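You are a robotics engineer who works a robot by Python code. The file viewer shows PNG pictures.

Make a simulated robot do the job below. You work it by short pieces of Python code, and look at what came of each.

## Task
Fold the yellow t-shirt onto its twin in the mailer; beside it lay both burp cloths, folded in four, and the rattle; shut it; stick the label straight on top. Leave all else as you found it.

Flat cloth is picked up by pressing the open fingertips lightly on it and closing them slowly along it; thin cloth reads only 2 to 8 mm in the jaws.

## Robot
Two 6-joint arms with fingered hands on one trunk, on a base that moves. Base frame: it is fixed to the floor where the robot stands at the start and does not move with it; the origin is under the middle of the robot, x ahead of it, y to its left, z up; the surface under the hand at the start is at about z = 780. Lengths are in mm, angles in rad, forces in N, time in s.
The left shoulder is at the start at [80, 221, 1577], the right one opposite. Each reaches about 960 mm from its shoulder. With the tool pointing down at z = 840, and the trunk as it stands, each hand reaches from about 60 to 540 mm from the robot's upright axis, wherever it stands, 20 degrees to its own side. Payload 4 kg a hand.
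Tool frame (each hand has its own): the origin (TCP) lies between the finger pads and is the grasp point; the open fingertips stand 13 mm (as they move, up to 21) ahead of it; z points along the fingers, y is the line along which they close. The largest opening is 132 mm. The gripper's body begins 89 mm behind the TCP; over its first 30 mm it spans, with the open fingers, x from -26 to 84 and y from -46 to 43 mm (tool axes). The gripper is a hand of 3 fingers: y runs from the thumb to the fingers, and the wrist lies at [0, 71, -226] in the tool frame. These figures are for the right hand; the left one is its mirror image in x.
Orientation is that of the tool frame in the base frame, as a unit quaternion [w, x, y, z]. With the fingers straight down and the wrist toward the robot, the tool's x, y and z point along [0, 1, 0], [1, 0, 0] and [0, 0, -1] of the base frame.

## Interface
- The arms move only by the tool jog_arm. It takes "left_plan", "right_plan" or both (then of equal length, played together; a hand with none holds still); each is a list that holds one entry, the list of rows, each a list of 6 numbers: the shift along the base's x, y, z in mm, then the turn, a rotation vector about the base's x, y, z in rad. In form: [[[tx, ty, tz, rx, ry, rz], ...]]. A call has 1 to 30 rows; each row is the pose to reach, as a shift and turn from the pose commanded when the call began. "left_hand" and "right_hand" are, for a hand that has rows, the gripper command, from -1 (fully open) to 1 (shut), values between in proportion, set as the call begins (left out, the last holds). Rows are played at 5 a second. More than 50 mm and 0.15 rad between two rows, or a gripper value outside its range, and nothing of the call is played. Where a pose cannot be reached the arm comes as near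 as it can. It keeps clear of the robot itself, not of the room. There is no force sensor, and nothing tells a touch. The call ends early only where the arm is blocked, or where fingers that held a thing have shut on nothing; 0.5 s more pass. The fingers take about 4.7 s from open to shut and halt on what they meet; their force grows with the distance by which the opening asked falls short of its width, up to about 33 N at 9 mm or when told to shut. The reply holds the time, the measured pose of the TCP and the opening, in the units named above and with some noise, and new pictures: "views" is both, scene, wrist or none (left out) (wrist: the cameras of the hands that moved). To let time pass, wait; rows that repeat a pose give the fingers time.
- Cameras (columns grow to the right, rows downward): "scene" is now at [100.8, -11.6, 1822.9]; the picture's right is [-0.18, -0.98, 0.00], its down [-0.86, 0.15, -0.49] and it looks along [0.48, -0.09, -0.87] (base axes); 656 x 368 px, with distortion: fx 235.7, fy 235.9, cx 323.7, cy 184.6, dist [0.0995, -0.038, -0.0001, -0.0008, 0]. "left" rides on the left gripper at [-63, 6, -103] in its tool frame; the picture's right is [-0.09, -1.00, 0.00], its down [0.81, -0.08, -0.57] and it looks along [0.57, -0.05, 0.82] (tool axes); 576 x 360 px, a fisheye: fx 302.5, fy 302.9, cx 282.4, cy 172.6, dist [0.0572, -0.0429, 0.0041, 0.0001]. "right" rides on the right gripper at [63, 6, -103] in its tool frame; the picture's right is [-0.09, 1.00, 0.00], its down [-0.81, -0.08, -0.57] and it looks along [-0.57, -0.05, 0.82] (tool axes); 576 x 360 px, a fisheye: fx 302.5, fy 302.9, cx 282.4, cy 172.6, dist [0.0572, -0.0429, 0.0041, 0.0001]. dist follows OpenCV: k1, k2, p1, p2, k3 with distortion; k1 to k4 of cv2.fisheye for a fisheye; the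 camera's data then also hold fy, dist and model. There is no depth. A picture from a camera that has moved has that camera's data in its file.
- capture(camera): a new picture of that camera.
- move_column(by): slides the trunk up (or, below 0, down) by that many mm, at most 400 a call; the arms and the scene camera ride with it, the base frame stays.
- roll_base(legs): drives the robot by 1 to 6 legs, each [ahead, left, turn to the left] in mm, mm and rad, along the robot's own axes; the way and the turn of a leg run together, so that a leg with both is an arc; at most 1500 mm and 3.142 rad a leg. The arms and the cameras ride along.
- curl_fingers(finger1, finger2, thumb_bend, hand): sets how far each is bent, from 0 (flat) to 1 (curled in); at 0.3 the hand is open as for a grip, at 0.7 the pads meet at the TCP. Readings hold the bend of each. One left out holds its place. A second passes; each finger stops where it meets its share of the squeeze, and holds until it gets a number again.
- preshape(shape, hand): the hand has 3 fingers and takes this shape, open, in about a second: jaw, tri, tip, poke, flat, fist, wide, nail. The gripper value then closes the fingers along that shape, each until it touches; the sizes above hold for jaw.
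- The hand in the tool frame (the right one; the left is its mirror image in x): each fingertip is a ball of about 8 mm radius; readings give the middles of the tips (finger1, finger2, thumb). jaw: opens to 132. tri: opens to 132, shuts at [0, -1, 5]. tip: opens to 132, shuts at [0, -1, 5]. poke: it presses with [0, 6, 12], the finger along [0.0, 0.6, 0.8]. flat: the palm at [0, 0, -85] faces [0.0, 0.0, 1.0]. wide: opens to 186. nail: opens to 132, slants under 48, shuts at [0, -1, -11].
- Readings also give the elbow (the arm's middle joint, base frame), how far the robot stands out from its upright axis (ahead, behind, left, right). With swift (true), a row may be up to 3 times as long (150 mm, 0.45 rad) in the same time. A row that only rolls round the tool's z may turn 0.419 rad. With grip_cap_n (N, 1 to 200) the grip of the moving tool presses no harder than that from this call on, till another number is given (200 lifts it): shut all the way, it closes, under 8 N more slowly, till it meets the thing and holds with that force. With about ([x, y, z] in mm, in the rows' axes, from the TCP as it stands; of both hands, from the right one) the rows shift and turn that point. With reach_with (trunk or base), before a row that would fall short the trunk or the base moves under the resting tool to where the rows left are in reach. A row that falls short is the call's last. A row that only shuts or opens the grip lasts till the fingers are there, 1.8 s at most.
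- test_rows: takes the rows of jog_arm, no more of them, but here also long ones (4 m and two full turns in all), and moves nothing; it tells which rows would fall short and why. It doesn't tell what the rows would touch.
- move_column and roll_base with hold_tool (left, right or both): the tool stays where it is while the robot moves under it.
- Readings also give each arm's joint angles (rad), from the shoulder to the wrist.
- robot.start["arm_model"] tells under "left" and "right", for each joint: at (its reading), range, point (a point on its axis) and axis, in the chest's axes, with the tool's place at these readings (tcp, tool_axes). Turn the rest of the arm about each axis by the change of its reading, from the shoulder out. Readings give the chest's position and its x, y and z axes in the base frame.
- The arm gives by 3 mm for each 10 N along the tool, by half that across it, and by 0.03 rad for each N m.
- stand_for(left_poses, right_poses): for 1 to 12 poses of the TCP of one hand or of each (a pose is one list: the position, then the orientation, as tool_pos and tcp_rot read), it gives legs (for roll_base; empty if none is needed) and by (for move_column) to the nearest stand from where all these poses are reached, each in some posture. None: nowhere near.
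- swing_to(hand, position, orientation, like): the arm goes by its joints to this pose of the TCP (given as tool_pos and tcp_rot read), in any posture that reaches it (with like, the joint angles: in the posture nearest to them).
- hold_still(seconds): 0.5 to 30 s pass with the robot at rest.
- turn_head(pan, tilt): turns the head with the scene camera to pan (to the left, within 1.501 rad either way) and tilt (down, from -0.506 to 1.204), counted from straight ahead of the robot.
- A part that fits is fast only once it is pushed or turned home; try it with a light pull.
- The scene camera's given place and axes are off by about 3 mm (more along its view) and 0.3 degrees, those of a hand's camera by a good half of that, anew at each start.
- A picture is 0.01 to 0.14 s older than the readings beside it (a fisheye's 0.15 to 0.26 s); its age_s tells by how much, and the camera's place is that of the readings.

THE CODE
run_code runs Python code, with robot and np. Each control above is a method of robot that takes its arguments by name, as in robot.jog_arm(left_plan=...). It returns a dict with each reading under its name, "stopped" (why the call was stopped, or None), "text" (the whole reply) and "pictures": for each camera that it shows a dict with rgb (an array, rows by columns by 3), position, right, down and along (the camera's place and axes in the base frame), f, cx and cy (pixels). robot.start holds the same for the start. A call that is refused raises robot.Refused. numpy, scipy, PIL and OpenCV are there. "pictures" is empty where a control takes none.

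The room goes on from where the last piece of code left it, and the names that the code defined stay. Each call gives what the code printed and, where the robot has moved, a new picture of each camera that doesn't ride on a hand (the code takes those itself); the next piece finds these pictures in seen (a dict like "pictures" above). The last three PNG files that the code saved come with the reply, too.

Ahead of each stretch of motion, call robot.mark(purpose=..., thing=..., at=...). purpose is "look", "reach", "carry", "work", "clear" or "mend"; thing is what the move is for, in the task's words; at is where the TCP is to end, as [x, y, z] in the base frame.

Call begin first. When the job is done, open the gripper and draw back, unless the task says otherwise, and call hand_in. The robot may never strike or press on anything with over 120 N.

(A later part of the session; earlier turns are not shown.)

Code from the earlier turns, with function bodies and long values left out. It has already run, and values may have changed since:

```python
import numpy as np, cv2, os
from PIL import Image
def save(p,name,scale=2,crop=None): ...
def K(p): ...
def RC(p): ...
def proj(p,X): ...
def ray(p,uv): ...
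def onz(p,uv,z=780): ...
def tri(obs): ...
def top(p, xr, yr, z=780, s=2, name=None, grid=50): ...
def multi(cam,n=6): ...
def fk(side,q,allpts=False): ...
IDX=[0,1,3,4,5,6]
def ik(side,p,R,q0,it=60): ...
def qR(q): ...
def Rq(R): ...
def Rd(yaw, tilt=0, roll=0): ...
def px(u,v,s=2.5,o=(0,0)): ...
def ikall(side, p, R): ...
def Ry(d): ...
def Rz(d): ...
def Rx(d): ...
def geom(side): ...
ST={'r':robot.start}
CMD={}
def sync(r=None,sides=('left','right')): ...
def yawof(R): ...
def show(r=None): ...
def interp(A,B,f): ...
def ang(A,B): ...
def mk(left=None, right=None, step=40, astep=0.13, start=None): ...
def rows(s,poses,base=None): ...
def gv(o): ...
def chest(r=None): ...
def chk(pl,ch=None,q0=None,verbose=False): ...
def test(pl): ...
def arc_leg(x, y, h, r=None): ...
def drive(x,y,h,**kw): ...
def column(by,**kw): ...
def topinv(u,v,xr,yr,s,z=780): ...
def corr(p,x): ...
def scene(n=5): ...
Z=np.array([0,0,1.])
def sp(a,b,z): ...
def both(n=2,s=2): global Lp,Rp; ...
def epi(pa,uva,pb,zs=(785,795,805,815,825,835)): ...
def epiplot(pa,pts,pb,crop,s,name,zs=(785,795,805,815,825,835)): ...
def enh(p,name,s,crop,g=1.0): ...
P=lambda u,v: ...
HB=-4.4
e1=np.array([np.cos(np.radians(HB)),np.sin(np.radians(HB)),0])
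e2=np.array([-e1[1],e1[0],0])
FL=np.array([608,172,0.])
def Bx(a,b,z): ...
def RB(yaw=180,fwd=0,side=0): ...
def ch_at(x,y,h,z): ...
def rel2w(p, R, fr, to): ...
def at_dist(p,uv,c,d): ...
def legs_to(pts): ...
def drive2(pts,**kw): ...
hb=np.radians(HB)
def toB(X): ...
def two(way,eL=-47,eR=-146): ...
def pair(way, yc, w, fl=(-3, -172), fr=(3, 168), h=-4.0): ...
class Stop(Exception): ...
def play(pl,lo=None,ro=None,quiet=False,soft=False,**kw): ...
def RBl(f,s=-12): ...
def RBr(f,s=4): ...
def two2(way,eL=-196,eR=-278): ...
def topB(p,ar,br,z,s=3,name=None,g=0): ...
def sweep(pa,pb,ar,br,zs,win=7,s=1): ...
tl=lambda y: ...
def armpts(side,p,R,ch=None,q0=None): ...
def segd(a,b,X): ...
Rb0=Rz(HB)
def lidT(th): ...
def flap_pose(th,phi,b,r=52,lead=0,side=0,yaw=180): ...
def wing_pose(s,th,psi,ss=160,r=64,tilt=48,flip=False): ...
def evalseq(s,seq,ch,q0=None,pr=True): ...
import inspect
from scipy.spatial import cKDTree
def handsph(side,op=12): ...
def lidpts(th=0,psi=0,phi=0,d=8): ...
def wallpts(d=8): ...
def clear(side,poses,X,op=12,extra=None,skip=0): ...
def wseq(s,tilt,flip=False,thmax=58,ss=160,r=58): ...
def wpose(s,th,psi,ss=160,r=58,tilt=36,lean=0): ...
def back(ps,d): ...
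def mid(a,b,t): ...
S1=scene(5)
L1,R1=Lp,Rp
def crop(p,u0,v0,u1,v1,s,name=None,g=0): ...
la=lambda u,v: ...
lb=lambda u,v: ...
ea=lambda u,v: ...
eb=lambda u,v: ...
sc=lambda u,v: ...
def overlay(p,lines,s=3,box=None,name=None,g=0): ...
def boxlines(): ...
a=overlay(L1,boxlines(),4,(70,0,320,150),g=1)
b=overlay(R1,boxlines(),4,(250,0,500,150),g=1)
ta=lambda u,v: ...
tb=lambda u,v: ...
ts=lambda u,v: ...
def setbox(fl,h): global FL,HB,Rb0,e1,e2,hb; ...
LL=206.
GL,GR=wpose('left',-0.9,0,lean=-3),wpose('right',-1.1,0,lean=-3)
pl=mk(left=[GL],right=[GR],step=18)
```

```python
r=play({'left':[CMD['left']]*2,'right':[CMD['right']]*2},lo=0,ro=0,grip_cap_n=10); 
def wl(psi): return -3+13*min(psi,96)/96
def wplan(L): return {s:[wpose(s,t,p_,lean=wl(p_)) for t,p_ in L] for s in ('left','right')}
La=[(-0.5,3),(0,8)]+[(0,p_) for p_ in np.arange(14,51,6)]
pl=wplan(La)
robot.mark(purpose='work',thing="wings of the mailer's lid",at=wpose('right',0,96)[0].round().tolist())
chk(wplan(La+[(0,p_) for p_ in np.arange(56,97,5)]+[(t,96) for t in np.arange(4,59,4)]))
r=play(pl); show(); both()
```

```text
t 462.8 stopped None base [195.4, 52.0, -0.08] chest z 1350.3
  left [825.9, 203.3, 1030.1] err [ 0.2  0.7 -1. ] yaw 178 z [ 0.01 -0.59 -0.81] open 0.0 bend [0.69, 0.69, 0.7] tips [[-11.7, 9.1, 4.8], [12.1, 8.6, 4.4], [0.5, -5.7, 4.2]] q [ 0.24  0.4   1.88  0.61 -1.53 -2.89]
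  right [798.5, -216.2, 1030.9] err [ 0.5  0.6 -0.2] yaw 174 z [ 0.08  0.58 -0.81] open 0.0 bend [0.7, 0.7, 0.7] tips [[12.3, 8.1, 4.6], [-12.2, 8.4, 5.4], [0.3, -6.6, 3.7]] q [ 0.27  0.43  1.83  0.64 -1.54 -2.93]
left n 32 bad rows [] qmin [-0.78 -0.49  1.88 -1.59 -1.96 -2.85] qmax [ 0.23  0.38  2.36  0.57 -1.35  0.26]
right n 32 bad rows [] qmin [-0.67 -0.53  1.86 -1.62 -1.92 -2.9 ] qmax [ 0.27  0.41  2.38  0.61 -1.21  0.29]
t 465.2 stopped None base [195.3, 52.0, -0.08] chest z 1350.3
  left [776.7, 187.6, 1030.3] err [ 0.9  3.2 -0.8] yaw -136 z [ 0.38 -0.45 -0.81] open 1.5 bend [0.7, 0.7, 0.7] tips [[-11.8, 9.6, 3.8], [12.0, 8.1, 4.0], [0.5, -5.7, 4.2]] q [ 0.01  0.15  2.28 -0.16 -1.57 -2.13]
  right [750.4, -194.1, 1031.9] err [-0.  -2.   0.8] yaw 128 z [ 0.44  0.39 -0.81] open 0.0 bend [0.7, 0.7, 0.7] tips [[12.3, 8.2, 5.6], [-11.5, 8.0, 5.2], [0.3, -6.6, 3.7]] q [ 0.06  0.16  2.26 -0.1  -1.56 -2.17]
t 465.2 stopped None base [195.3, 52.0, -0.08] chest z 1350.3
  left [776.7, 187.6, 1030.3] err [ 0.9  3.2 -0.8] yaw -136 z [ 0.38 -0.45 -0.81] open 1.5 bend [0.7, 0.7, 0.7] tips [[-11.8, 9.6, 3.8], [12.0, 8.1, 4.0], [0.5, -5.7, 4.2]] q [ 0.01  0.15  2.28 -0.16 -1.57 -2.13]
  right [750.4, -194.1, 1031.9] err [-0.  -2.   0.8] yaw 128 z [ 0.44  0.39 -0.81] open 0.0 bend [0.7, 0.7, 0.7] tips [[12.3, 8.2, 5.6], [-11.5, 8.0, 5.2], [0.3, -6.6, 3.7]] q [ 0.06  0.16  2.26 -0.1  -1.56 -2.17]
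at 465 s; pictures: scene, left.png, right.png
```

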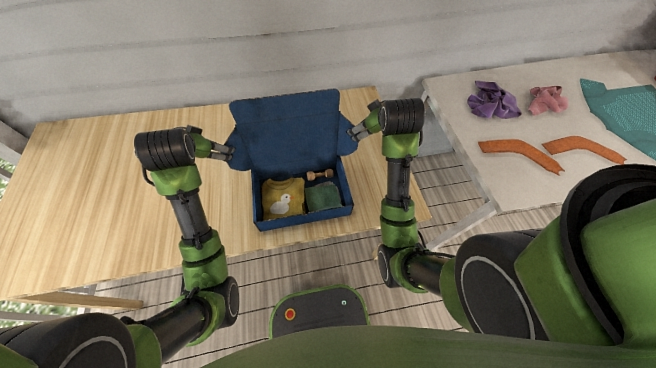

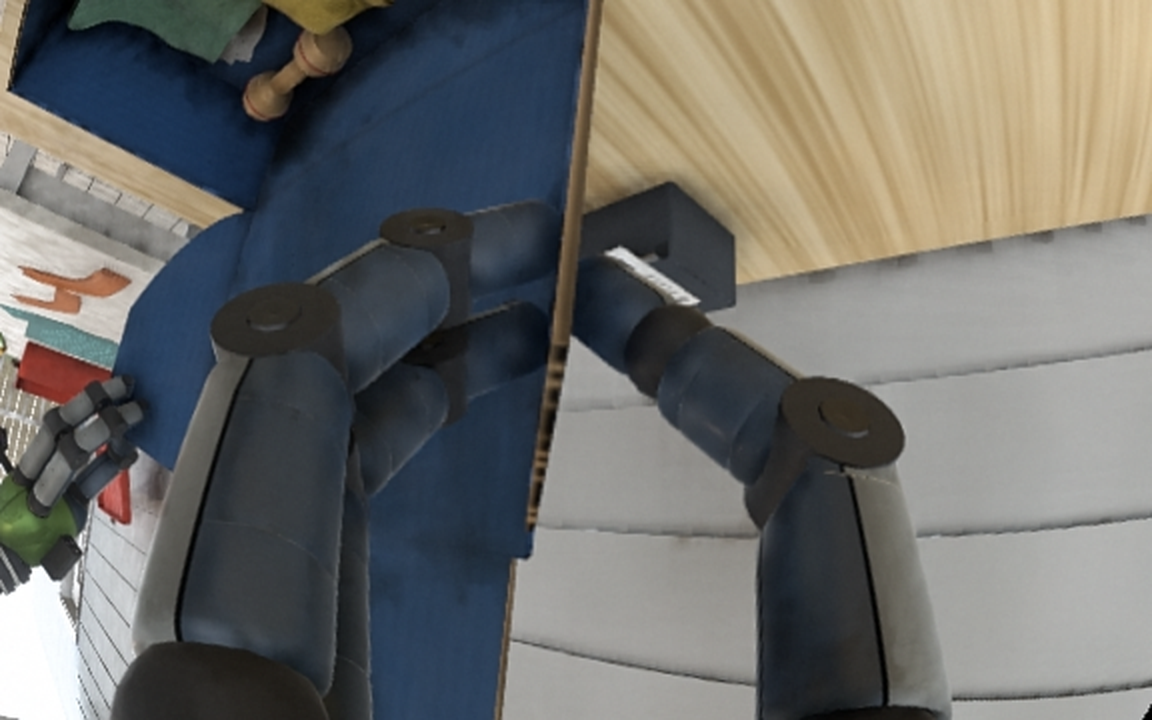

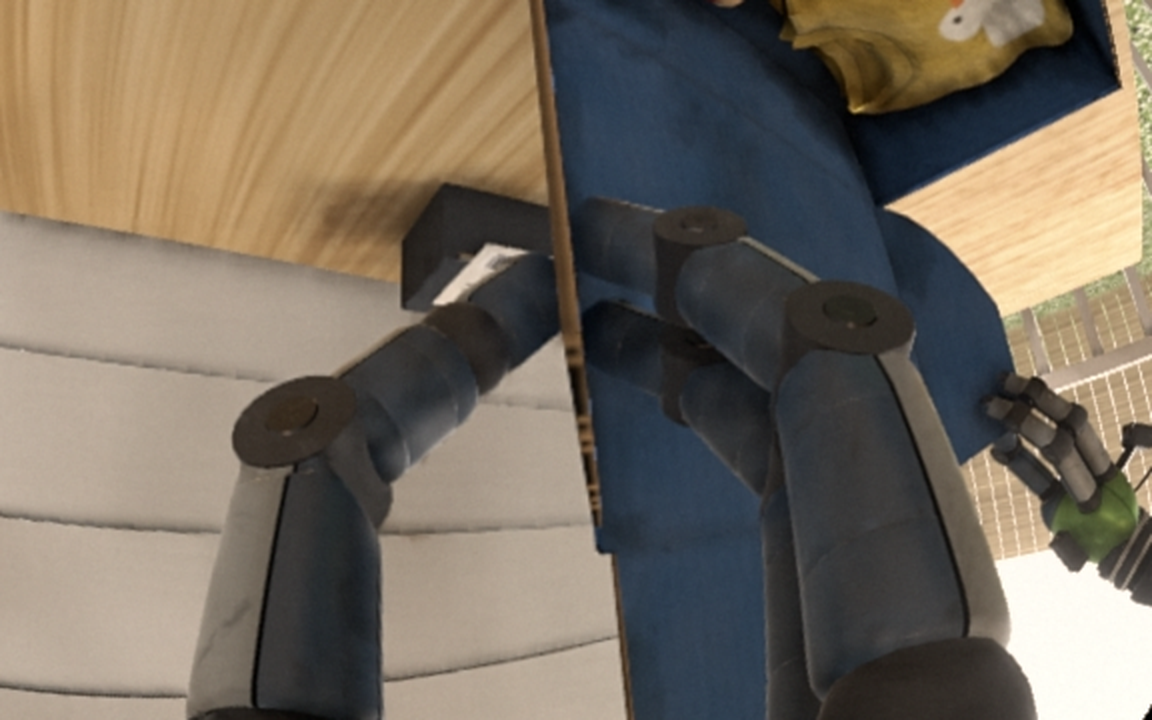

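```python
Lb=[(0,p_) for p_ in np.arange(56,93,6)]+[(2,96),(6,96),(11,96),(16,96),(20,96)]
pl=wplan(Lb); test(wplan(Lb+[(t,96) for t in np.arange(24,59,4)]))
r=play(pl); show(); both(); S2=scene(5); crop(S2,220,100,390,250,6,'s.png',g=1);
```

```text
every row is in reach
left fingertips at the last pose, as now bent (base frame): [[653.0, 138.0, 897.0], [652.0, 140.0, 921.0], [655.0, 154.0, 908.0]]
right fingertips at the last pose, as now bent (base frame): [[637.0, -130.0, 898.0], [635.0, -132.0, 922.0], [635.0, -146.0, 909.0]]
t 468.3 stopped None base [195.4, 52.0, -0.08] chest z 1350.4
  left [706.3, 146.3, 1001.2] err [-0.2  2.1  0.6] yaw -96 z [ 0.82 -0.17 -0.55] open 0.4 bend [0.7, 0.7, 0.7] tips [[-11.6, 9.4, 4.8], [11.9, 9.5, 5.6], [0.1, -5.5, 2.5]] q [-0.52 -0.2   2.36 -0.95 -1.61 -0.97]
  right [686.4, -144.0, 1002.9] err [-0.8 -1.   2.3] yaw 88 z [ 0.84  0.05 -0.54] open 0.0 bend [0.69, 0.7, 0.7] tips [[12.3, 8.2, 5.6], [-11.5, 8.0, 5.2], [0.3, -6.6, 3.7]] q [-0.44 -0.22  2.38 -0.9  -1.54 -1.01]
t 468.3 stopped None base [195.4, 52.0, -0.08] chest z 1350.4
  left [706.3, 146.3, 1001.2] err [-0.2  2.1  0.6] yaw -96 z [ 0.82 -0.17 -0.55] open 0.4 bend [0.7, 0.7, 0.7] tips [[-11.6, 9.4, 4.8], [11.9, 9.5, 5.6], [0.1, -5.5, 2.5]] q [-0.52 -0.2   2.36 -0.95 -1.61 -0.97]
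  right [686.4, -144.0, 1002.9] err [-0.8 -1.   2.3] yaw 88 z [ 0.84  0.05 -0.54] open 0.0 bend [0.69, 0.7, 0.7] tips [[12.3, 8.2, 5.6], [-11.5, 8.0, 5.2], [0.3, -6.6, 3.7]] q [-0.44 -0.22  2.38 -0.9  -1.54 -1.01]
at 468 s; pictures: scene, left.png, right.png, s.png
```

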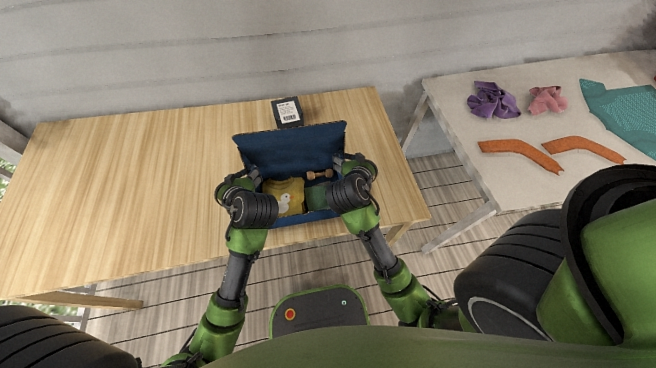

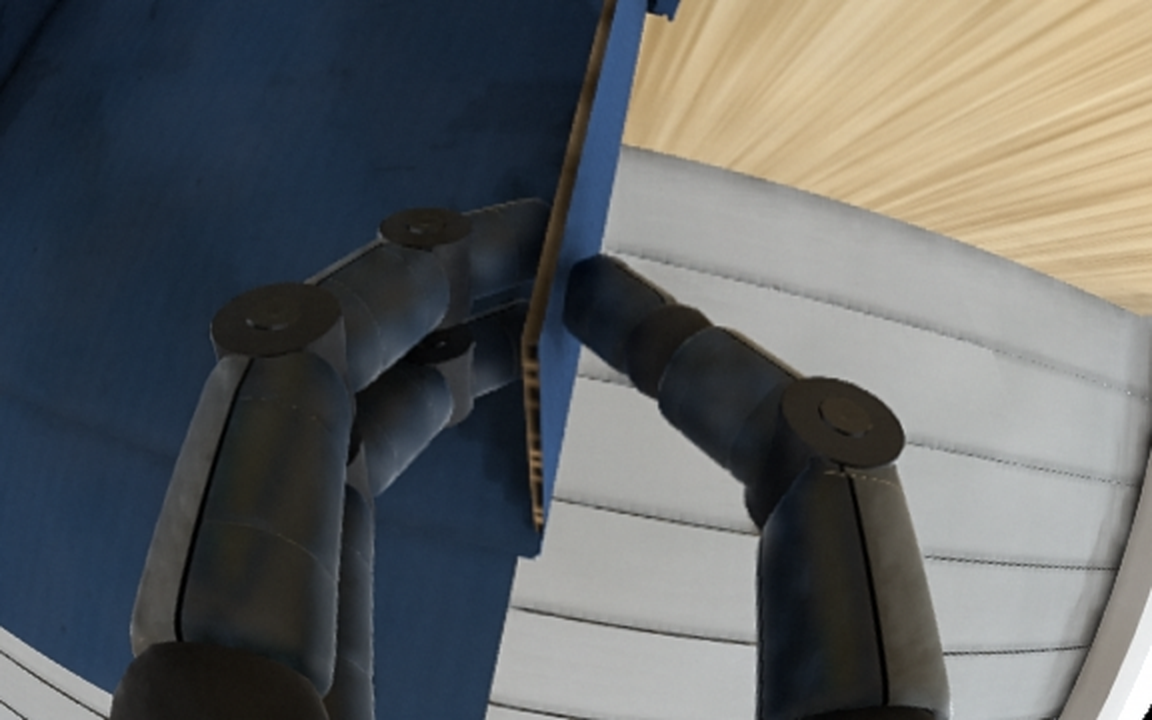

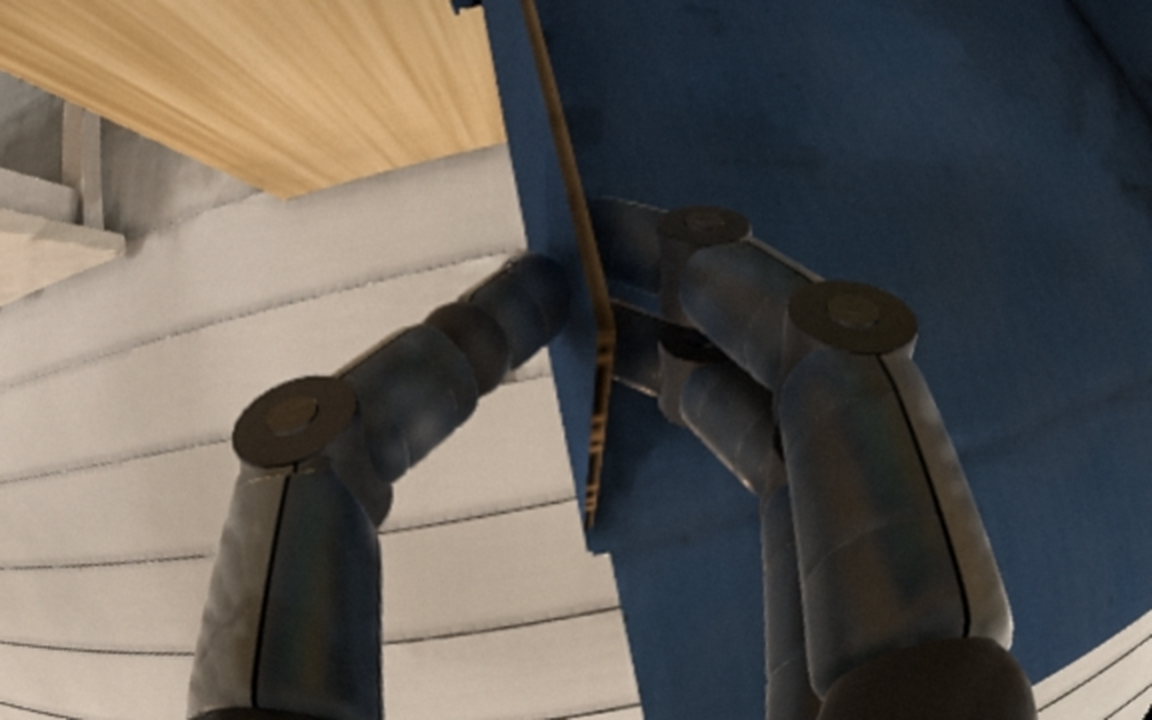

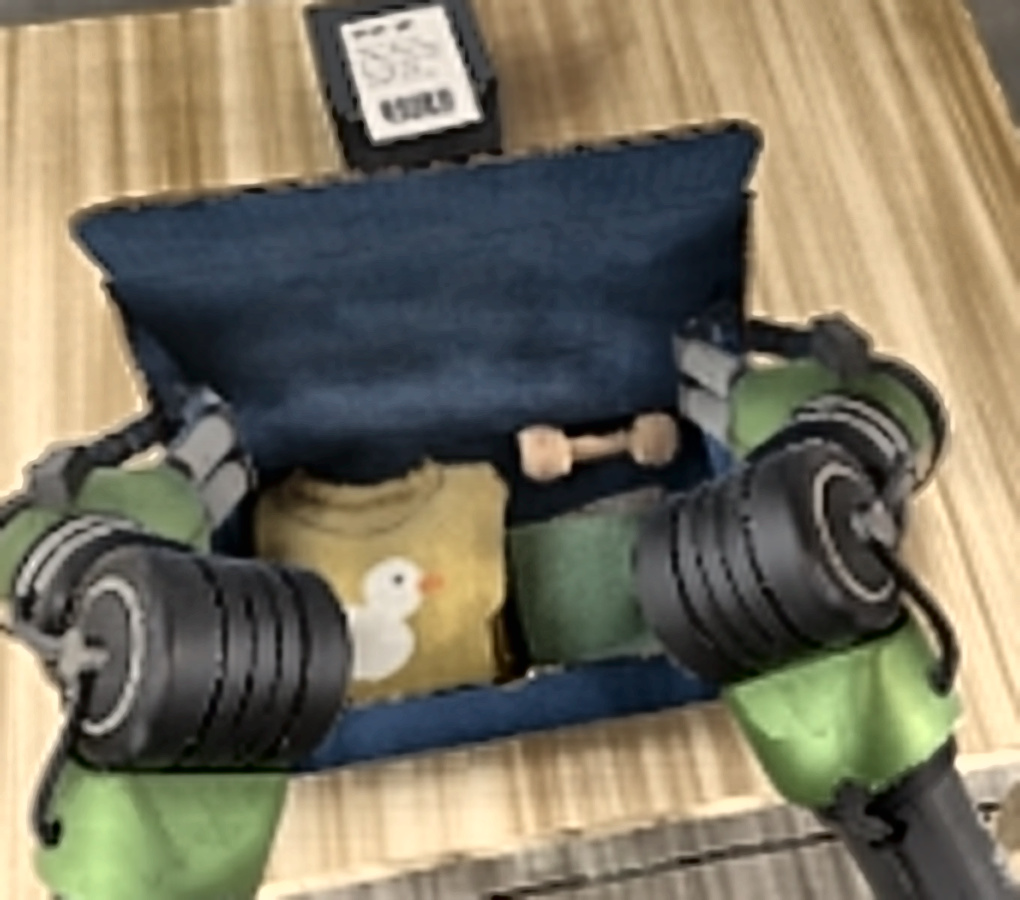

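```python
robot.mark(purpose='work',thing="lid of the mailer",at=wpose('right',56,96)[0].round().tolist())
pl=wplan([(t,96) for t in (24,29,34,39,44,48,52,55,56)])
r=play(pl); show(); both(); S2=scene(5); crop(S2,220,120,390,270,6,'s.png',g=1);
```

```text
t 470.7 stopped None base [195.4, 52.0, -0.08] chest z 1350.3
  left [649.0, 149.5, 908.9] err [-0.9  1.5 -0. ] yaw -100 z [ 0.98 -0.18  0.04] open 0.4 bend [0.69, 0.7, 0.7] tips [[-11.6, 9.4, 4.8], [12.1, 8.8, 4.2], [0.9, -7.8, 4.7]] q [-0.79 -0.49  1.89 -1.58 -1.38  0.26]
  right [629.6, -139.5, 911.1] err [-1.  -0.3  2.2] yaw 92 z [1.   0.04 0.05] open 0.0 bend [0.7, 0.7, 0.7] tips [[12.3, 8.2, 5.6], [-11.5, 8.0, 5.2], [0.3, -6.6, 3.7]] q [-0.68 -0.52  1.91 -1.62 -1.26  0.29]
t 470.7 stopped None base [195.4, 52.0, -0.08] chest z 1350.3
  left [649.0, 149.5, 908.9] err [-0.9  1.5 -0. ] yaw -100 z [ 0.98 -0.18  0.04] open 0.4 bend [0.69, 0.7, 0.7] tips [[-11.6, 9.4, 4.8], [12.1, 8.8, 4.2], [0.9, -7.8, 4.7]] q [-0.79 -0.49  1.89 -1.58 -1.38  0.26]
  right [629.6, -139.5, 911.1] err [-1.  -0.3  2.2] yaw 92 z [1.   0.04 0.05] open 0.0 bend [0.7, 0.7, 0.7] tips [[12.3, 8.2, 5.6], [-11.5, 8.0, 5.2], [0.3, -6.6, 3.7]] q [-0.68 -0.52  1.91 -1.62 -1.26  0.29]
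at 471 s; pictures: scene, left.png, right.png, s.png
```

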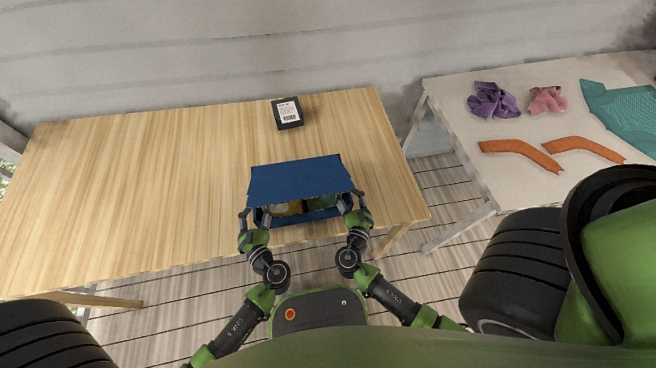

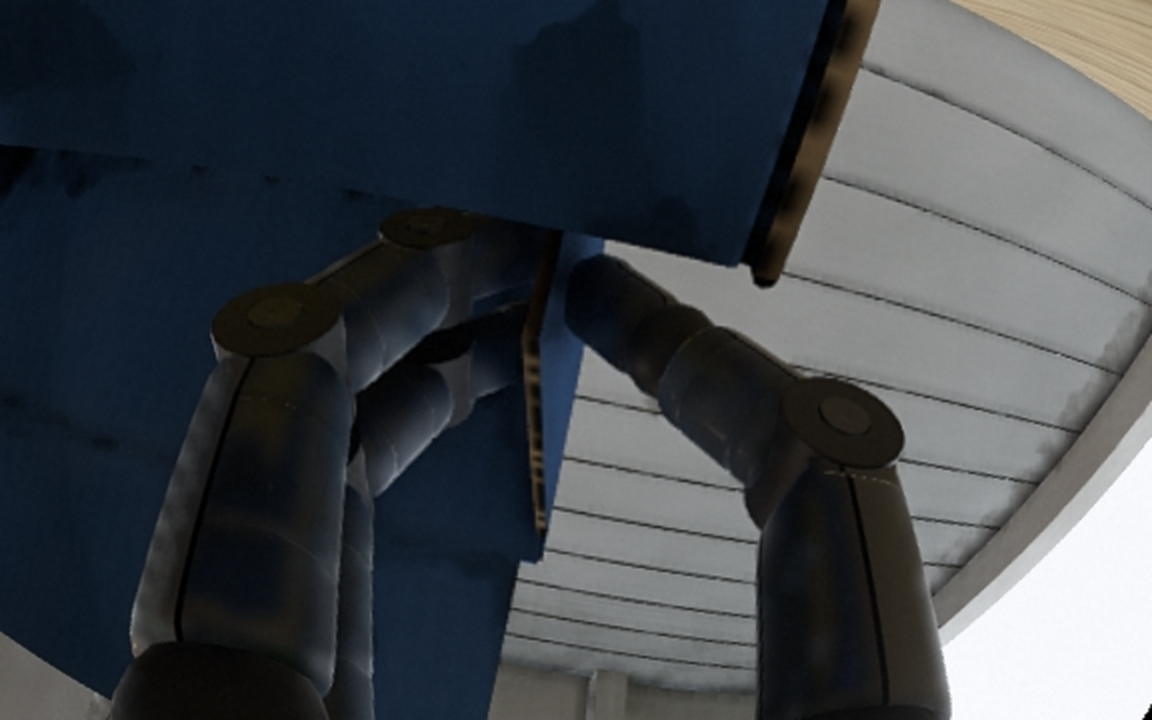

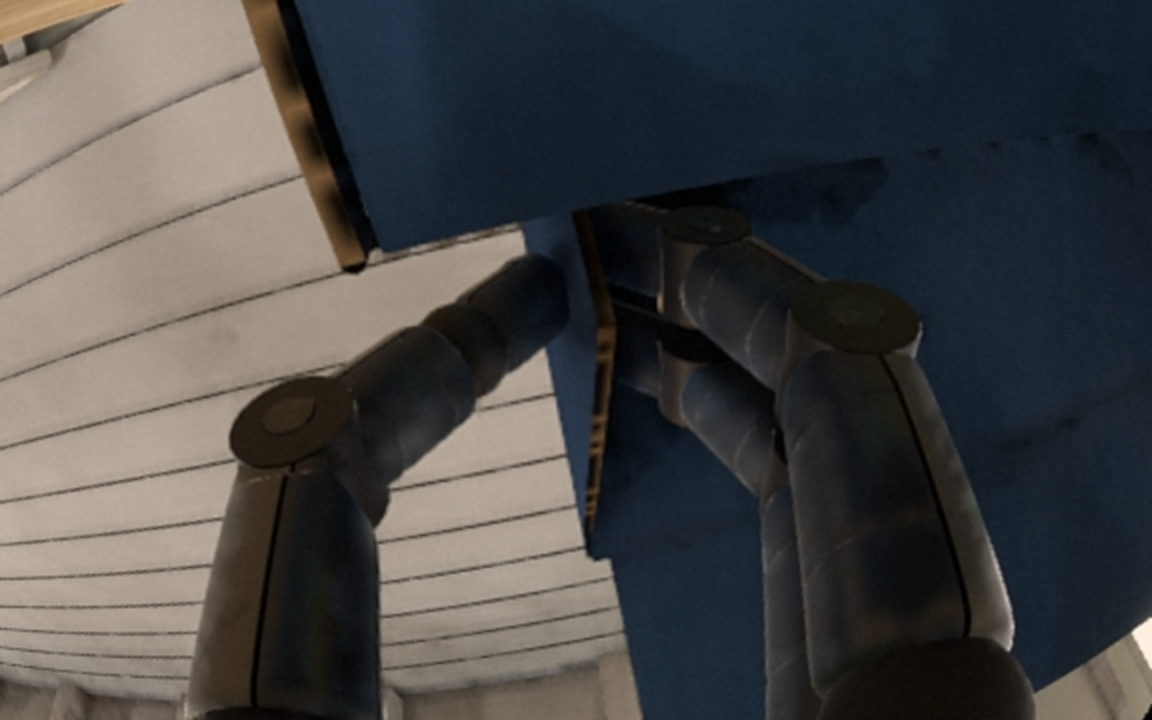

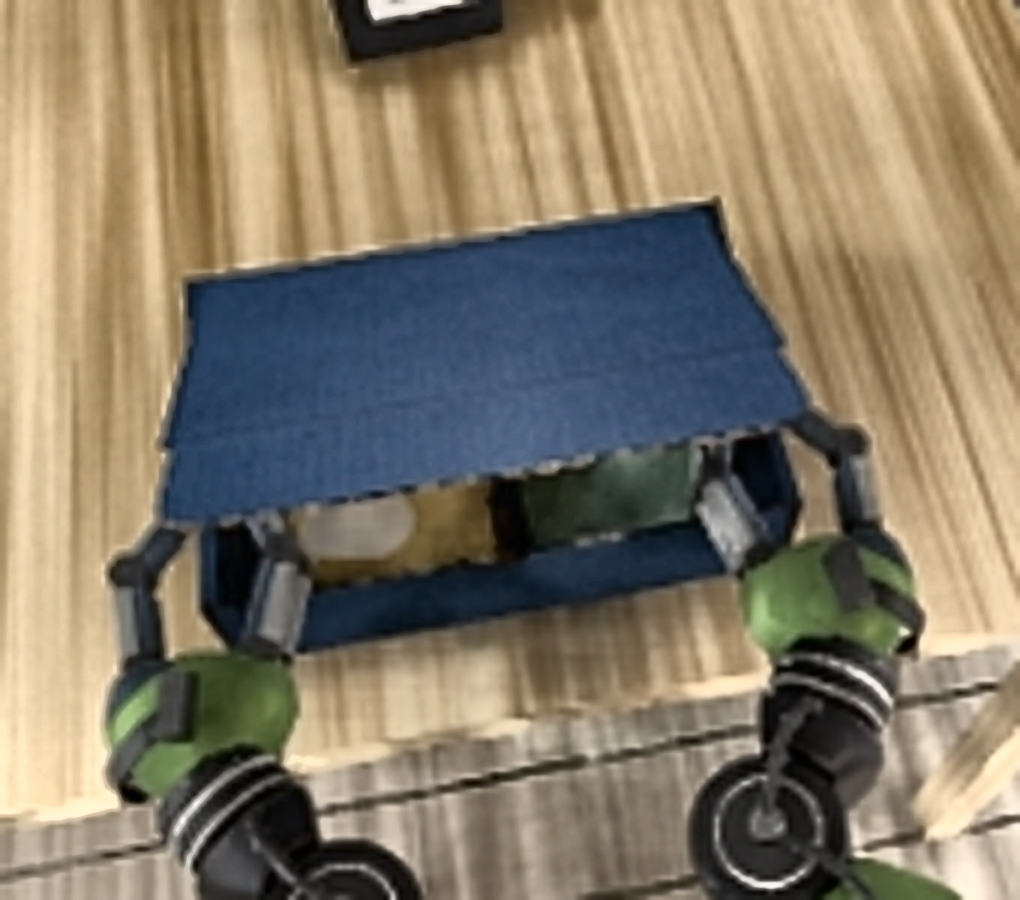

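```python
def onlid(th,s,n,b): 
    o,Rl=lidT(th); return o+Rl@np.array([n,b,s])
def onflap(th,phi,r,n,b):
    o,Rl=lidT(th); return o+Rl@np.array([0,b,LL])+Rl@Ry(-phi)@np.array([n,0,r])
OPS=59.; TF=np.array([0,OPS/2+8,5.]); TT=np.array([0,-OPS/2-8,4.])
def strad(th,phi,r=46,b=-165,gap=3,fwd=None,yaw=180,nf=9.5):
    F=onflap(th,phi,r,nf,b); o,Rl=lidT(th); n=Rl[:,0]
    if fwd is None:
        fs=np.arange(-40,70,.1); d=[abs((F+RB(yaw,f)@(TT-TF)-o)@n-9.5-gap) for f in fs]; fwd=fs[int(np.argmin(d))]
    R=RB(yaw,fwd); return F-R@TF,R,fwd
for th,phi in [(56,0),(56,30),(56,60),(56,76),(58,90),(62,100),(66,106),(70,107),(74,105)]:
    p,R,f=strad(th,phi); print(th,phi,'fwd %.1f'%f,toB(p).round(1),'finger',toB(p+R@TF).round(1),'thumb',toB(p+R@TT).round(1),'tip',toB(onflap(th,phi,70,0,-165)).round(1))
cR=CMD['right']
p0,R0,_=strad(56,0,fwd=5,nf=22)
out1=(cR[0]-cR[1][:,2]*62+Z*3,cR[1])
WR=[out1,(Bx(-70,-300,960),mid(cR,(p0,R0),.25)),(Bx(-75,-255,1040),mid(cR,(p0,R0),.6)),(Bx(-15,-190,1075),mid(cR,(p0,R0),.9)),(p0+Z*18,R0),(p0,R0)]
pl=mk(right=WR,step=[25,40,40,40,35,15]); Q=chk(pl)
XB=np.vstack([lidpts(56,92,0),wallpts()])
print([c[:2] for c in clear('right',pl['right'],XB,59)]); print(np.round(Q['right'][:,IDX],2))
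seq=[strad(56,ph,fwd=5+8*ph/76)[:2] for ph in np.arange(0,77,9.5)]+[strad(*a)[:2] for a in [(58,90),(62,100),(66,106),(70,107),(74,105)]]
chk({'right':seq},q0={'right':Q['right'][-1]});
```

```text
56 0 fwd -32.5 [[  40.2 -165.  1000.4]] finger [[   5.9 -165.  1016.3]] thumb [[  69.7 -165.   976.8]] tip [[ -19.3 -165.  1021.8]]
56 30 fwd -13.4 [[  31.1 -165.   991.6]] finger [[  -6.5 -165.   995.4]] thumb [[  66.7 -165.   979. ]] tip [[ -31.1 -165.   987.6]]
56 60 fwd 4.6 [[  30.2 -165.   979.1]] finger [[  -6.8 -165.   971.1]] thumb [[  67.9 -165.   978.1]] tip [[ -24.2 -165.   952. ]]
56 76 fwd 12.2 [[  33.8 -165.   971.8]] finger [[  -1.8 -165.   959. ]] thumb [[  71.3 -165.   975.8]] tip [[ -13.3 -165.   935.9]]
58 90 fwd 18.5 [[  36.3 -165.   959.3]] finger [[   2.4 -165.   942.7]] thumb [[  73.2 -165.   967.4]] tip [[  -2.3 -165.   917.3]]
62 100 fwd 23.7 [[  36.7 -165.   943. ]] finger [[   4.4 -165.   923.4]] thumb [[  72.6 -165.   954.5]] tip [[   6.  -165.   897.6]]
66 106 fwd 27.5 [[  36.5 -165.   928.8]] finger [[   5.5 -165.   907.1]] thumb [[  71.6 -165.   942.6]] tip [[  11.6 -165.   882. ]]
70 107 fwd 31.4 [[  33.4 -165.   916.3]] finger [[   4.  -165.   892.5]] thumb [[  67.5 -165.   932.4]] tip [[  12.3 -165.   868.1]]
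74 105 fwd 35.6 [[  28.8 -165.   904.3]] finger [[   1.2 -165.   878.5]] thumb [[  61.6 -165.   922.9]] tip [[  10.3 -165.   854.3]]
right n 23 bad rows [9, 10, 11, 12, 13, 14, 15, 16, 17] qmin [-1.07 -0.91  1.92 -1.61 -1.9  -2.81] qmax [-0.62  0.29  2.57 -0.43 -1.07  0.34]
[(23, 2), (24, 0), (30, 0), (46, 0), (58, 14), (66, 14), (58, 14), (43, 14), (30, 15), (21, 15), (18, 14), (20, 14), (28, 14), (26, 14), (31, 14), (39, 14), (44, 0), (42, 0), (27, 0), (21, 0), (28, 0), (21, 0), (13, 0)]
[[-0.72 -0.56  1.92 -1.61 -1.3   0.3 ]
 [-0.8  -0.6   1.94 -1.6  -1.37  0.32]
 [-0.91 -0.64  1.95 -1.58 -1.47  0.34]
 [-0.94 -0.71  2.06 -1.57 -1.44  0.2 ]
 [-0.98 -0.77  2.16 -1.55 -1.41  0.06]
 [-1.02 -0.84  2.26 -1.53 -1.39 -0.09]
 [-1.07 -0.89  2.36 -1.49 -1.38 -0.25]
 [-1.   -0.91  2.44 -1.44 -1.27 -0.44]
 [-0.93 -0.91  2.53 -1.36 -1.17 -0.66]
 [-0.87 -0.89  2.57 -1.24 -1.1  -0.91]
 [-0.82 -0.86  2.57 -1.1  -1.07 -1.18]
 [-0.78 -0.82  2.57 -0.95 -1.1  -1.46]
 [-0.76 -0.74  2.57 -0.82 -1.19 -1.72]
 [-0.71 -0.55  2.57 -0.68 -1.34 -2.01]
 [-0.69 -0.35  2.57 -0.6  -1.51 -2.24]
 [-0.68 -0.16  2.57 -0.56 -1.67 -2.42]
 [-0.68  0.    2.57 -0.53 -1.8  -2.57]
 [-0.68  0.14  2.57 -0.52 -1.9  -2.69]
 [-0.66  0.19  2.49 -0.49 -1.89 -2.73]
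 [-0.64  0.24  2.39 -0.46 -1.88 -2.77]
 [-0.62  0.29  2.28 -0.44 -1.86 -2.81]
 [-0.62  0.27  2.28 -0.43 -1.84 -2.8 ]
 [-0.62  0.25  2.27 -0.43 -1.81 -2.79]]
right n 14 bad rows [0, 1, 2, 3, 4, 5, 6, 7, 8, 9, 10, 11, 12, 13] qmin [-0.67  0.74  0.03  1.51 -2.01 -3.  ] qmax [-0.51  1.1   1.45  2.13 -2.01 -3.  ]
at 471 s; pictures: none, as the robot has not moved
```

```python
print(toB(seq[0][0]),toB(p0),np.round(Q['right'][-1],2))
Qs=chk({'right':seq},q0={'right':Q['right'][-1]}); print(np.round(Qs['right'][:3],2))
c,Rc=chest(); q,e=ik('right',Rc.T@(seq[0][0]-c),Rc.T@seq[0][1],Q['right'][-1],20); print(q.round(2),e)
print(armpts('right',*CMD['right']))
```

```text
[[ -31.5 -162.5 1021.3]] [[  49.8 -165.  1034.9]] [-0.62  0.25  0.    2.27 -0.43 -1.81 -2.79]
right n 14 bad rows [0, 1, 2, 3, 4, 5, 6, 7, 8, 9, 10, 11, 12, 13] qmin [-0.67  0.74  0.03  1.51 -2.01 -3.  ] qmax [-0.51  1.1   1.45  2.13 -2.01 -3.  ]
[[-0.58  0.8   0.    1.37  1.91 -2.01 -3.  ]
 [-0.59  0.8   0.    1.41  1.94 -2.01 -3.  ]
 [-0.6   0.77  0.    1.44  1.93 -2.01 -3.  ]]
[-0.58  0.8   0.    1.37  1.91 -2.01 -3.  ] 1.728541179812094
(array([-0.65744327, -0.51374371,  0.        ,  1.89522212, -1.61960657,
       -1.23001348,  0.28445169]), np.float64(0.00018303110627871004), [array([ 252., -176., 1351.]), array([ 126., -258., 1005.]), array([ 210., -204.,  947.]), array([402., -79., 904.]), array([ 458., -121.,  903.]), array([ 631., -139.,  909.])])
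at 471 s; pictures: none, as the robot has not moved
```

```python
R0=np.array([[0,1,0],[1,0,0],[0,0,-1.]])
print(np.abs(wpose('right',56,96,lean=wl(96))[1]-CMD['right'][1]).max())
used=set()
for nm,f in list(globals().items()):
    if inspect.isfunction(f) and f.__globals__ is globals():
        used|={n for n in f.__code__.co_names if n in globals() and not callable(globals()[n]) and not inspect.ismodule(globals()[n])}
print(sorted(used))
pa,Ra,_=strad(56,0,fwd=8,nf=22)
for nm,WR in {'a':[out1,(Bx(-62,-270,935),mid(cR,(pa,Ra),.12)),(Bx(-62,-200,990),mid(cR,(pa,Ra),.3)),(Bx(-35,-165,1050),mid(cR,(pa,Ra),.5)),(Bx(25,-165,1062),mid(cR,(pa,Ra),.72)),(pa+Z*8,mid(cR,(pa,Ra),.93)),(pa,Ra)],
              'b':[out1,(Bx(-45,-345,935),mid(cR,(pa,Ra),.12)),(Bx(0,-385,985),mid(cR,(pa,Ra),.25)),(Bx(60,-350,1050),mid(cR,(pa,Ra),.5)),(Bx(65,-250,1058),mid(cR,(pa,Ra),.8)),(pa+Z*10,Ra),(pa,Ra)]}.items():
    pl=mk(right=WR,step=[25,40,40,40,35,35,15]); Q=chk(pl)
    XB=np.vstack([lidpts(56,92,0),wallpts()])
    print([c[0] for c in clear('right',pl['right'],XB,59)]); print(np.round(Q['right'][:,3],2))
seq=[strad(56,ph,fwd=8+5*ph/76)[:2] for ph in np.arange(0,77,9.5)]+[strad(*a)[:2] for a in [(58,90),(62,100),(66,106),(70,107),(74,105)]]
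chk({'right':seq},q0={'right':Q['right'][-1]});
```

```text
0.0
['AM', 'A_', 'B_', 'CMD', 'FL', 'H1', 'HB', 'HZ', 'IDX', 'LL', 'Lp', 'O', 'R0', 'Rb0', 'Rc0', 'Rp', 'SC', 'ST', 'TF', 'TT', 'WC', 'Z', 'cols', 'e1', 'e2', 'hb', 'robot']
right n 22 bad rows [11, 12, 13, 14] qmin [-1.3  -0.69  1.92 -1.61 -1.77 -2.78] qmax [-0.64  0.22  2.57 -0.46 -1.3   0.34]
[23, 24, 30, 50, 67, 60, 41, 24, 7, 0, 15, 31, 20, 9, 5, 13, 13, 14, 15, 17, 15, 13]
[1.92 1.94 1.95 2.04 2.13 2.22 2.3  2.38 2.44 2.51 2.56 2.57 2.57 2.57
 2.57 2.54 2.5  2.46 2.41 2.36 2.33 2.3 ]
right n 22 bad rows [10, 11, 12, 13, 14] qmin [-0.91 -0.85  1.92 -1.69 -1.8  -2.8 ] qmax [ 0.21  0.25  2.57 -0.06 -0.17  0.34]
[23, 24, 30, 46, 64, 52, 36, 29, 13, 5, 12, 23, 21, 23, 26, 29, 32, 29, 27, 24, 21, 13]
[1.92 1.94 1.95 2.07 2.17 2.25 2.33 2.39 2.46 2.52 2.57 2.57 2.57 2.57
 2.57 2.57 2.53 2.48 2.43 2.37 2.31 2.3 ]
right n 14 bad rows [] qmin [-0.88 -0.28  2.16 -1.05 -1.75 -2.77] qmax [-0.66  0.19  2.33 -0.47 -1.02 -2.12]
at 471 s; pictures: none, as the robot has not moved
```

```python
TB=cKDTree(XB); SH=handsph('right',59); c,Rc=chest()
pL,RL=CMD['left']; SL=handsph('left',2); SLw=pL+SL[:,:3]@RL.T
def evalpath(poses,side='right',T=TB,S=SH):
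    q=np.array(ST['r'][side+'_joint angles'],float); m4=0;me=0;mc=1e9;ml=1e9
    for p,R in poses:
        q,e=ik(side,Rc.T@(p-c),Rc.T@R,q,12); m4=max(m4,q[3]); me=max(me,e)
        Wp=p+S[:,:3]@R.T; mc=min(mc,(T.query(Wp)[0]-S[:,3]).min())
        ml=min(ml,(np.linalg.norm(Wp[:,None]-SLw[None],axis=2)-S[:,3][:,None]-SL[:,3][None]).min())
    return m4,me,mc,ml
res=[]
for bl in (-200,-240):
 for (yw1,f1) in ((0.5,85),(0.8,85),(1.0,80)):
  for f2,f3 in ((75,55),(65,45),(80,62)):
    def RR(t,f): return RB(180,f)@Rz(90*(1-t))
    WR=[out1,(Bx(-58,-300,965),mid(cR,(pa,RR(yw1,f1)),.5)),(Bx(-62,(bl-300)/2,1035),RR(yw1,f1)),(Bx(-20,bl,1085),RR((1+yw1)/2,f2)),(Bx(45,-175,1080),RR(1,f3)),(Bx(62,-165,1050),RR(1,(f3+8)/2)),(pa,Ra)]
    pl=mk(right=WR,step=[25,40,40,40,35,35,20]); r_=evalpath(pl['right']); print(bl,yw1,f2,f3,len(pl['right']),np.round(r_,3))
print(ang(RB(180,90)@Rz(90),cR[1]),ang(RB(180,90)@Rz(-90),cR[1]))
```

```text
-200 0.5 75 55 28 [ 2.442  0.    10.018 90.223]
-200 0.5 65 45 27 [ 2.497  0.    13.293 90.223]
-200 0.5 80 62 27 [ 2.419  0.     7.995 88.381]
-200 0.8 75 55 29 [ 2.442  0.001 10.144 97.369]
-200 0.8 65 45 27 [ 2.504  0.001 13.293 97.369]
-200 0.8 80 62 29 [ 2.419  0.001  8.005 97.369]
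-200 1.0 75 55 31 [ 2.442  0.001 11.549 97.369]
-200 1.0 65 45 29 [ 2.512  0.001 13.293 97.369]
-200 1.0 80 62 31 [ 2.419  0.     9.527 97.369]
-240 0.5 75 55 28 [ 2.457  0.    10.05  97.369]
-240 0.5 65 45 27 [ 2.536  0.    13.293 97.369]
-240 0.5 80 62 27 [ 2.419  0.     8.027 97.369]
-240 0.8 75 55 28 [ 2.462  0.001 11.173 97.369]
-240 0.8 65 45 27 [ 2.549  0.001 13.293 97.369]
-240 0.8 80 62 28 [ 2.419  0.001  9.531 97.369]
-240 1.0 75 55 30 [ 2.469  0.001 12.324 97.369]
-240 1.0 65 45 29 [ 2.559  0.001 13.293 97.369]
-240 1.0 80 62 30 [ 2.419  0.    10.727 97.369]
0.14715953116278388 3.0591913926198346
at 471 s; pictures: none, as the robot has not moved
```

```python
def RR(t,f): return RB(180,f)@Rz(90*(1-t))
WR=[out1,(Bx(-60,-300,965),mid(cR,(pa,RR(.5,85)),.5)),(Bx(-64,-250,1035),RR(.5,85)),(Bx(-22,-200,1085),RR(.75,65)),(Bx(42,-175,1080),RR(1,45)),(Bx(58,-165,1052),RR(1,26)),(pa,Ra)]
pl=mk(right=WR,step=[25,40,40,40,35,35,20],astep=0.14); print(len(pl['right']),evalpath(pl['right']))
test(pl)
robot.mark(purpose='clear',thing="right wing of the mailer's lid",at=out1[0].round().tolist())
r=play({'right':[CMD['right']]},ro=22)
robot.mark(purpose='reach',thing="front flap of the mailer",at=pa.round().tolist())
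r=play(pl,ro=59,grip_cap_n=20); show(); both(); S2=scene(5); crop(S2,220,120,390,270,6,'s.png',g=1);
```

```text
25 (np.float64(2.499926494456295), np.float64(0.00034143985033177946), np.float64(13.293496809607884), np.float64(91.2515833365226))
every row is in reach
right fingertips at the last pose, as now bent (base frame): [[642.0, -7.0, 1030.0], [643.0, 17.0, 1031.0], [657.0, 4.0, 1034.0]]
t 472.4 stopped None base [195.4, 52.0, -0.08] chest z 1350.3
  left [649.4, 149.3, 909.1] err [-0.5  1.3  0.2] yaw -100 z [ 0.98 -0.18  0.04] open 0.4 bend [0.7, 0.7, 0.7] tips [[-11.6, 9.4, 4.8], [12.1, 8.8, 4.2], [0.9, -7.8, 4.7]] q [-0.79 -0.48  1.89 -1.58 -1.38  0.26]
  right [630.1, -138.7, 909.9] err [-0.5  0.5  1. ] yaw 92 z [1.   0.04 0.05] open 25.5 bend [0.63, 0.64, 0.62] tips [[11.6, 18.7, 4.9], [-12.6, 19.1, 5.2], [0.2, -22.3, 3.8]] q [-0.68 -0.52  1.9  -1.62 -1.25  0.29]
t 478.5 stopped None base [195.4, 52.0, -0.08] chest z 1350.3
  left [649.9, 149.9, 908.7] err [-0.   1.9 -0.2] yaw -100 z [ 0.98 -0.18  0.04] open 0.7 bend [0.7, 0.7, 0.7] tips [[-11.4, 8.5, 4.0], [12.3, 10.1, 4.8], [0.9, -7.8, 4.7]] q [-0.79 -0.48  1.89 -1.58 -1.38  0.26]
  right [649.5, 5.1, 1037.5] err [0.  0.8 0.7] yaw 176 z [ 0.14 -0.01 -0.99] open 59.4 bend [0.52, 0.52, 0.52] tips [[11.1, 36.4, 4.7], [-12.1, 37.6, 5.0], [-0.1, -39.2, 4.1]] q [-0.65  0.22  2.31 -0.47 -1.78 -2.79]
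t 478.5 stopped None base [195.4, 52.0, -0.08] chest z 1350.3
  left [649.9, 149.9, 908.7] err [-0.   1.9 -0.2] yaw -100 z [ 0.98 -0.18  0.04] open 0.7 bend [0.7, 0.7, 0.7] tips [[-11.4, 8.5, 4.0], [12.3, 10.1, 4.8], [0.9, -7.8, 4.7]] q [-0.79 -0.48  1.89 -1.58 -1.38  0.26]
  right [649.5, 5.1, 1037.5] err [0.  0.8 0.7] yaw 176 z [ 0.14 -0.01 -0.99] open 59.4 bend [0.52, 0.52, 0.52] tips [[11.1, 36.4, 4.7], [-12.1, 37.6, 5.0], [-0.1, -39.2, 4.1]] q [-0.65  0.22  2.31 -0.47 -1.78 -2.79]
at 479 s; pictures: scene, left.png, right.png, s.png
```

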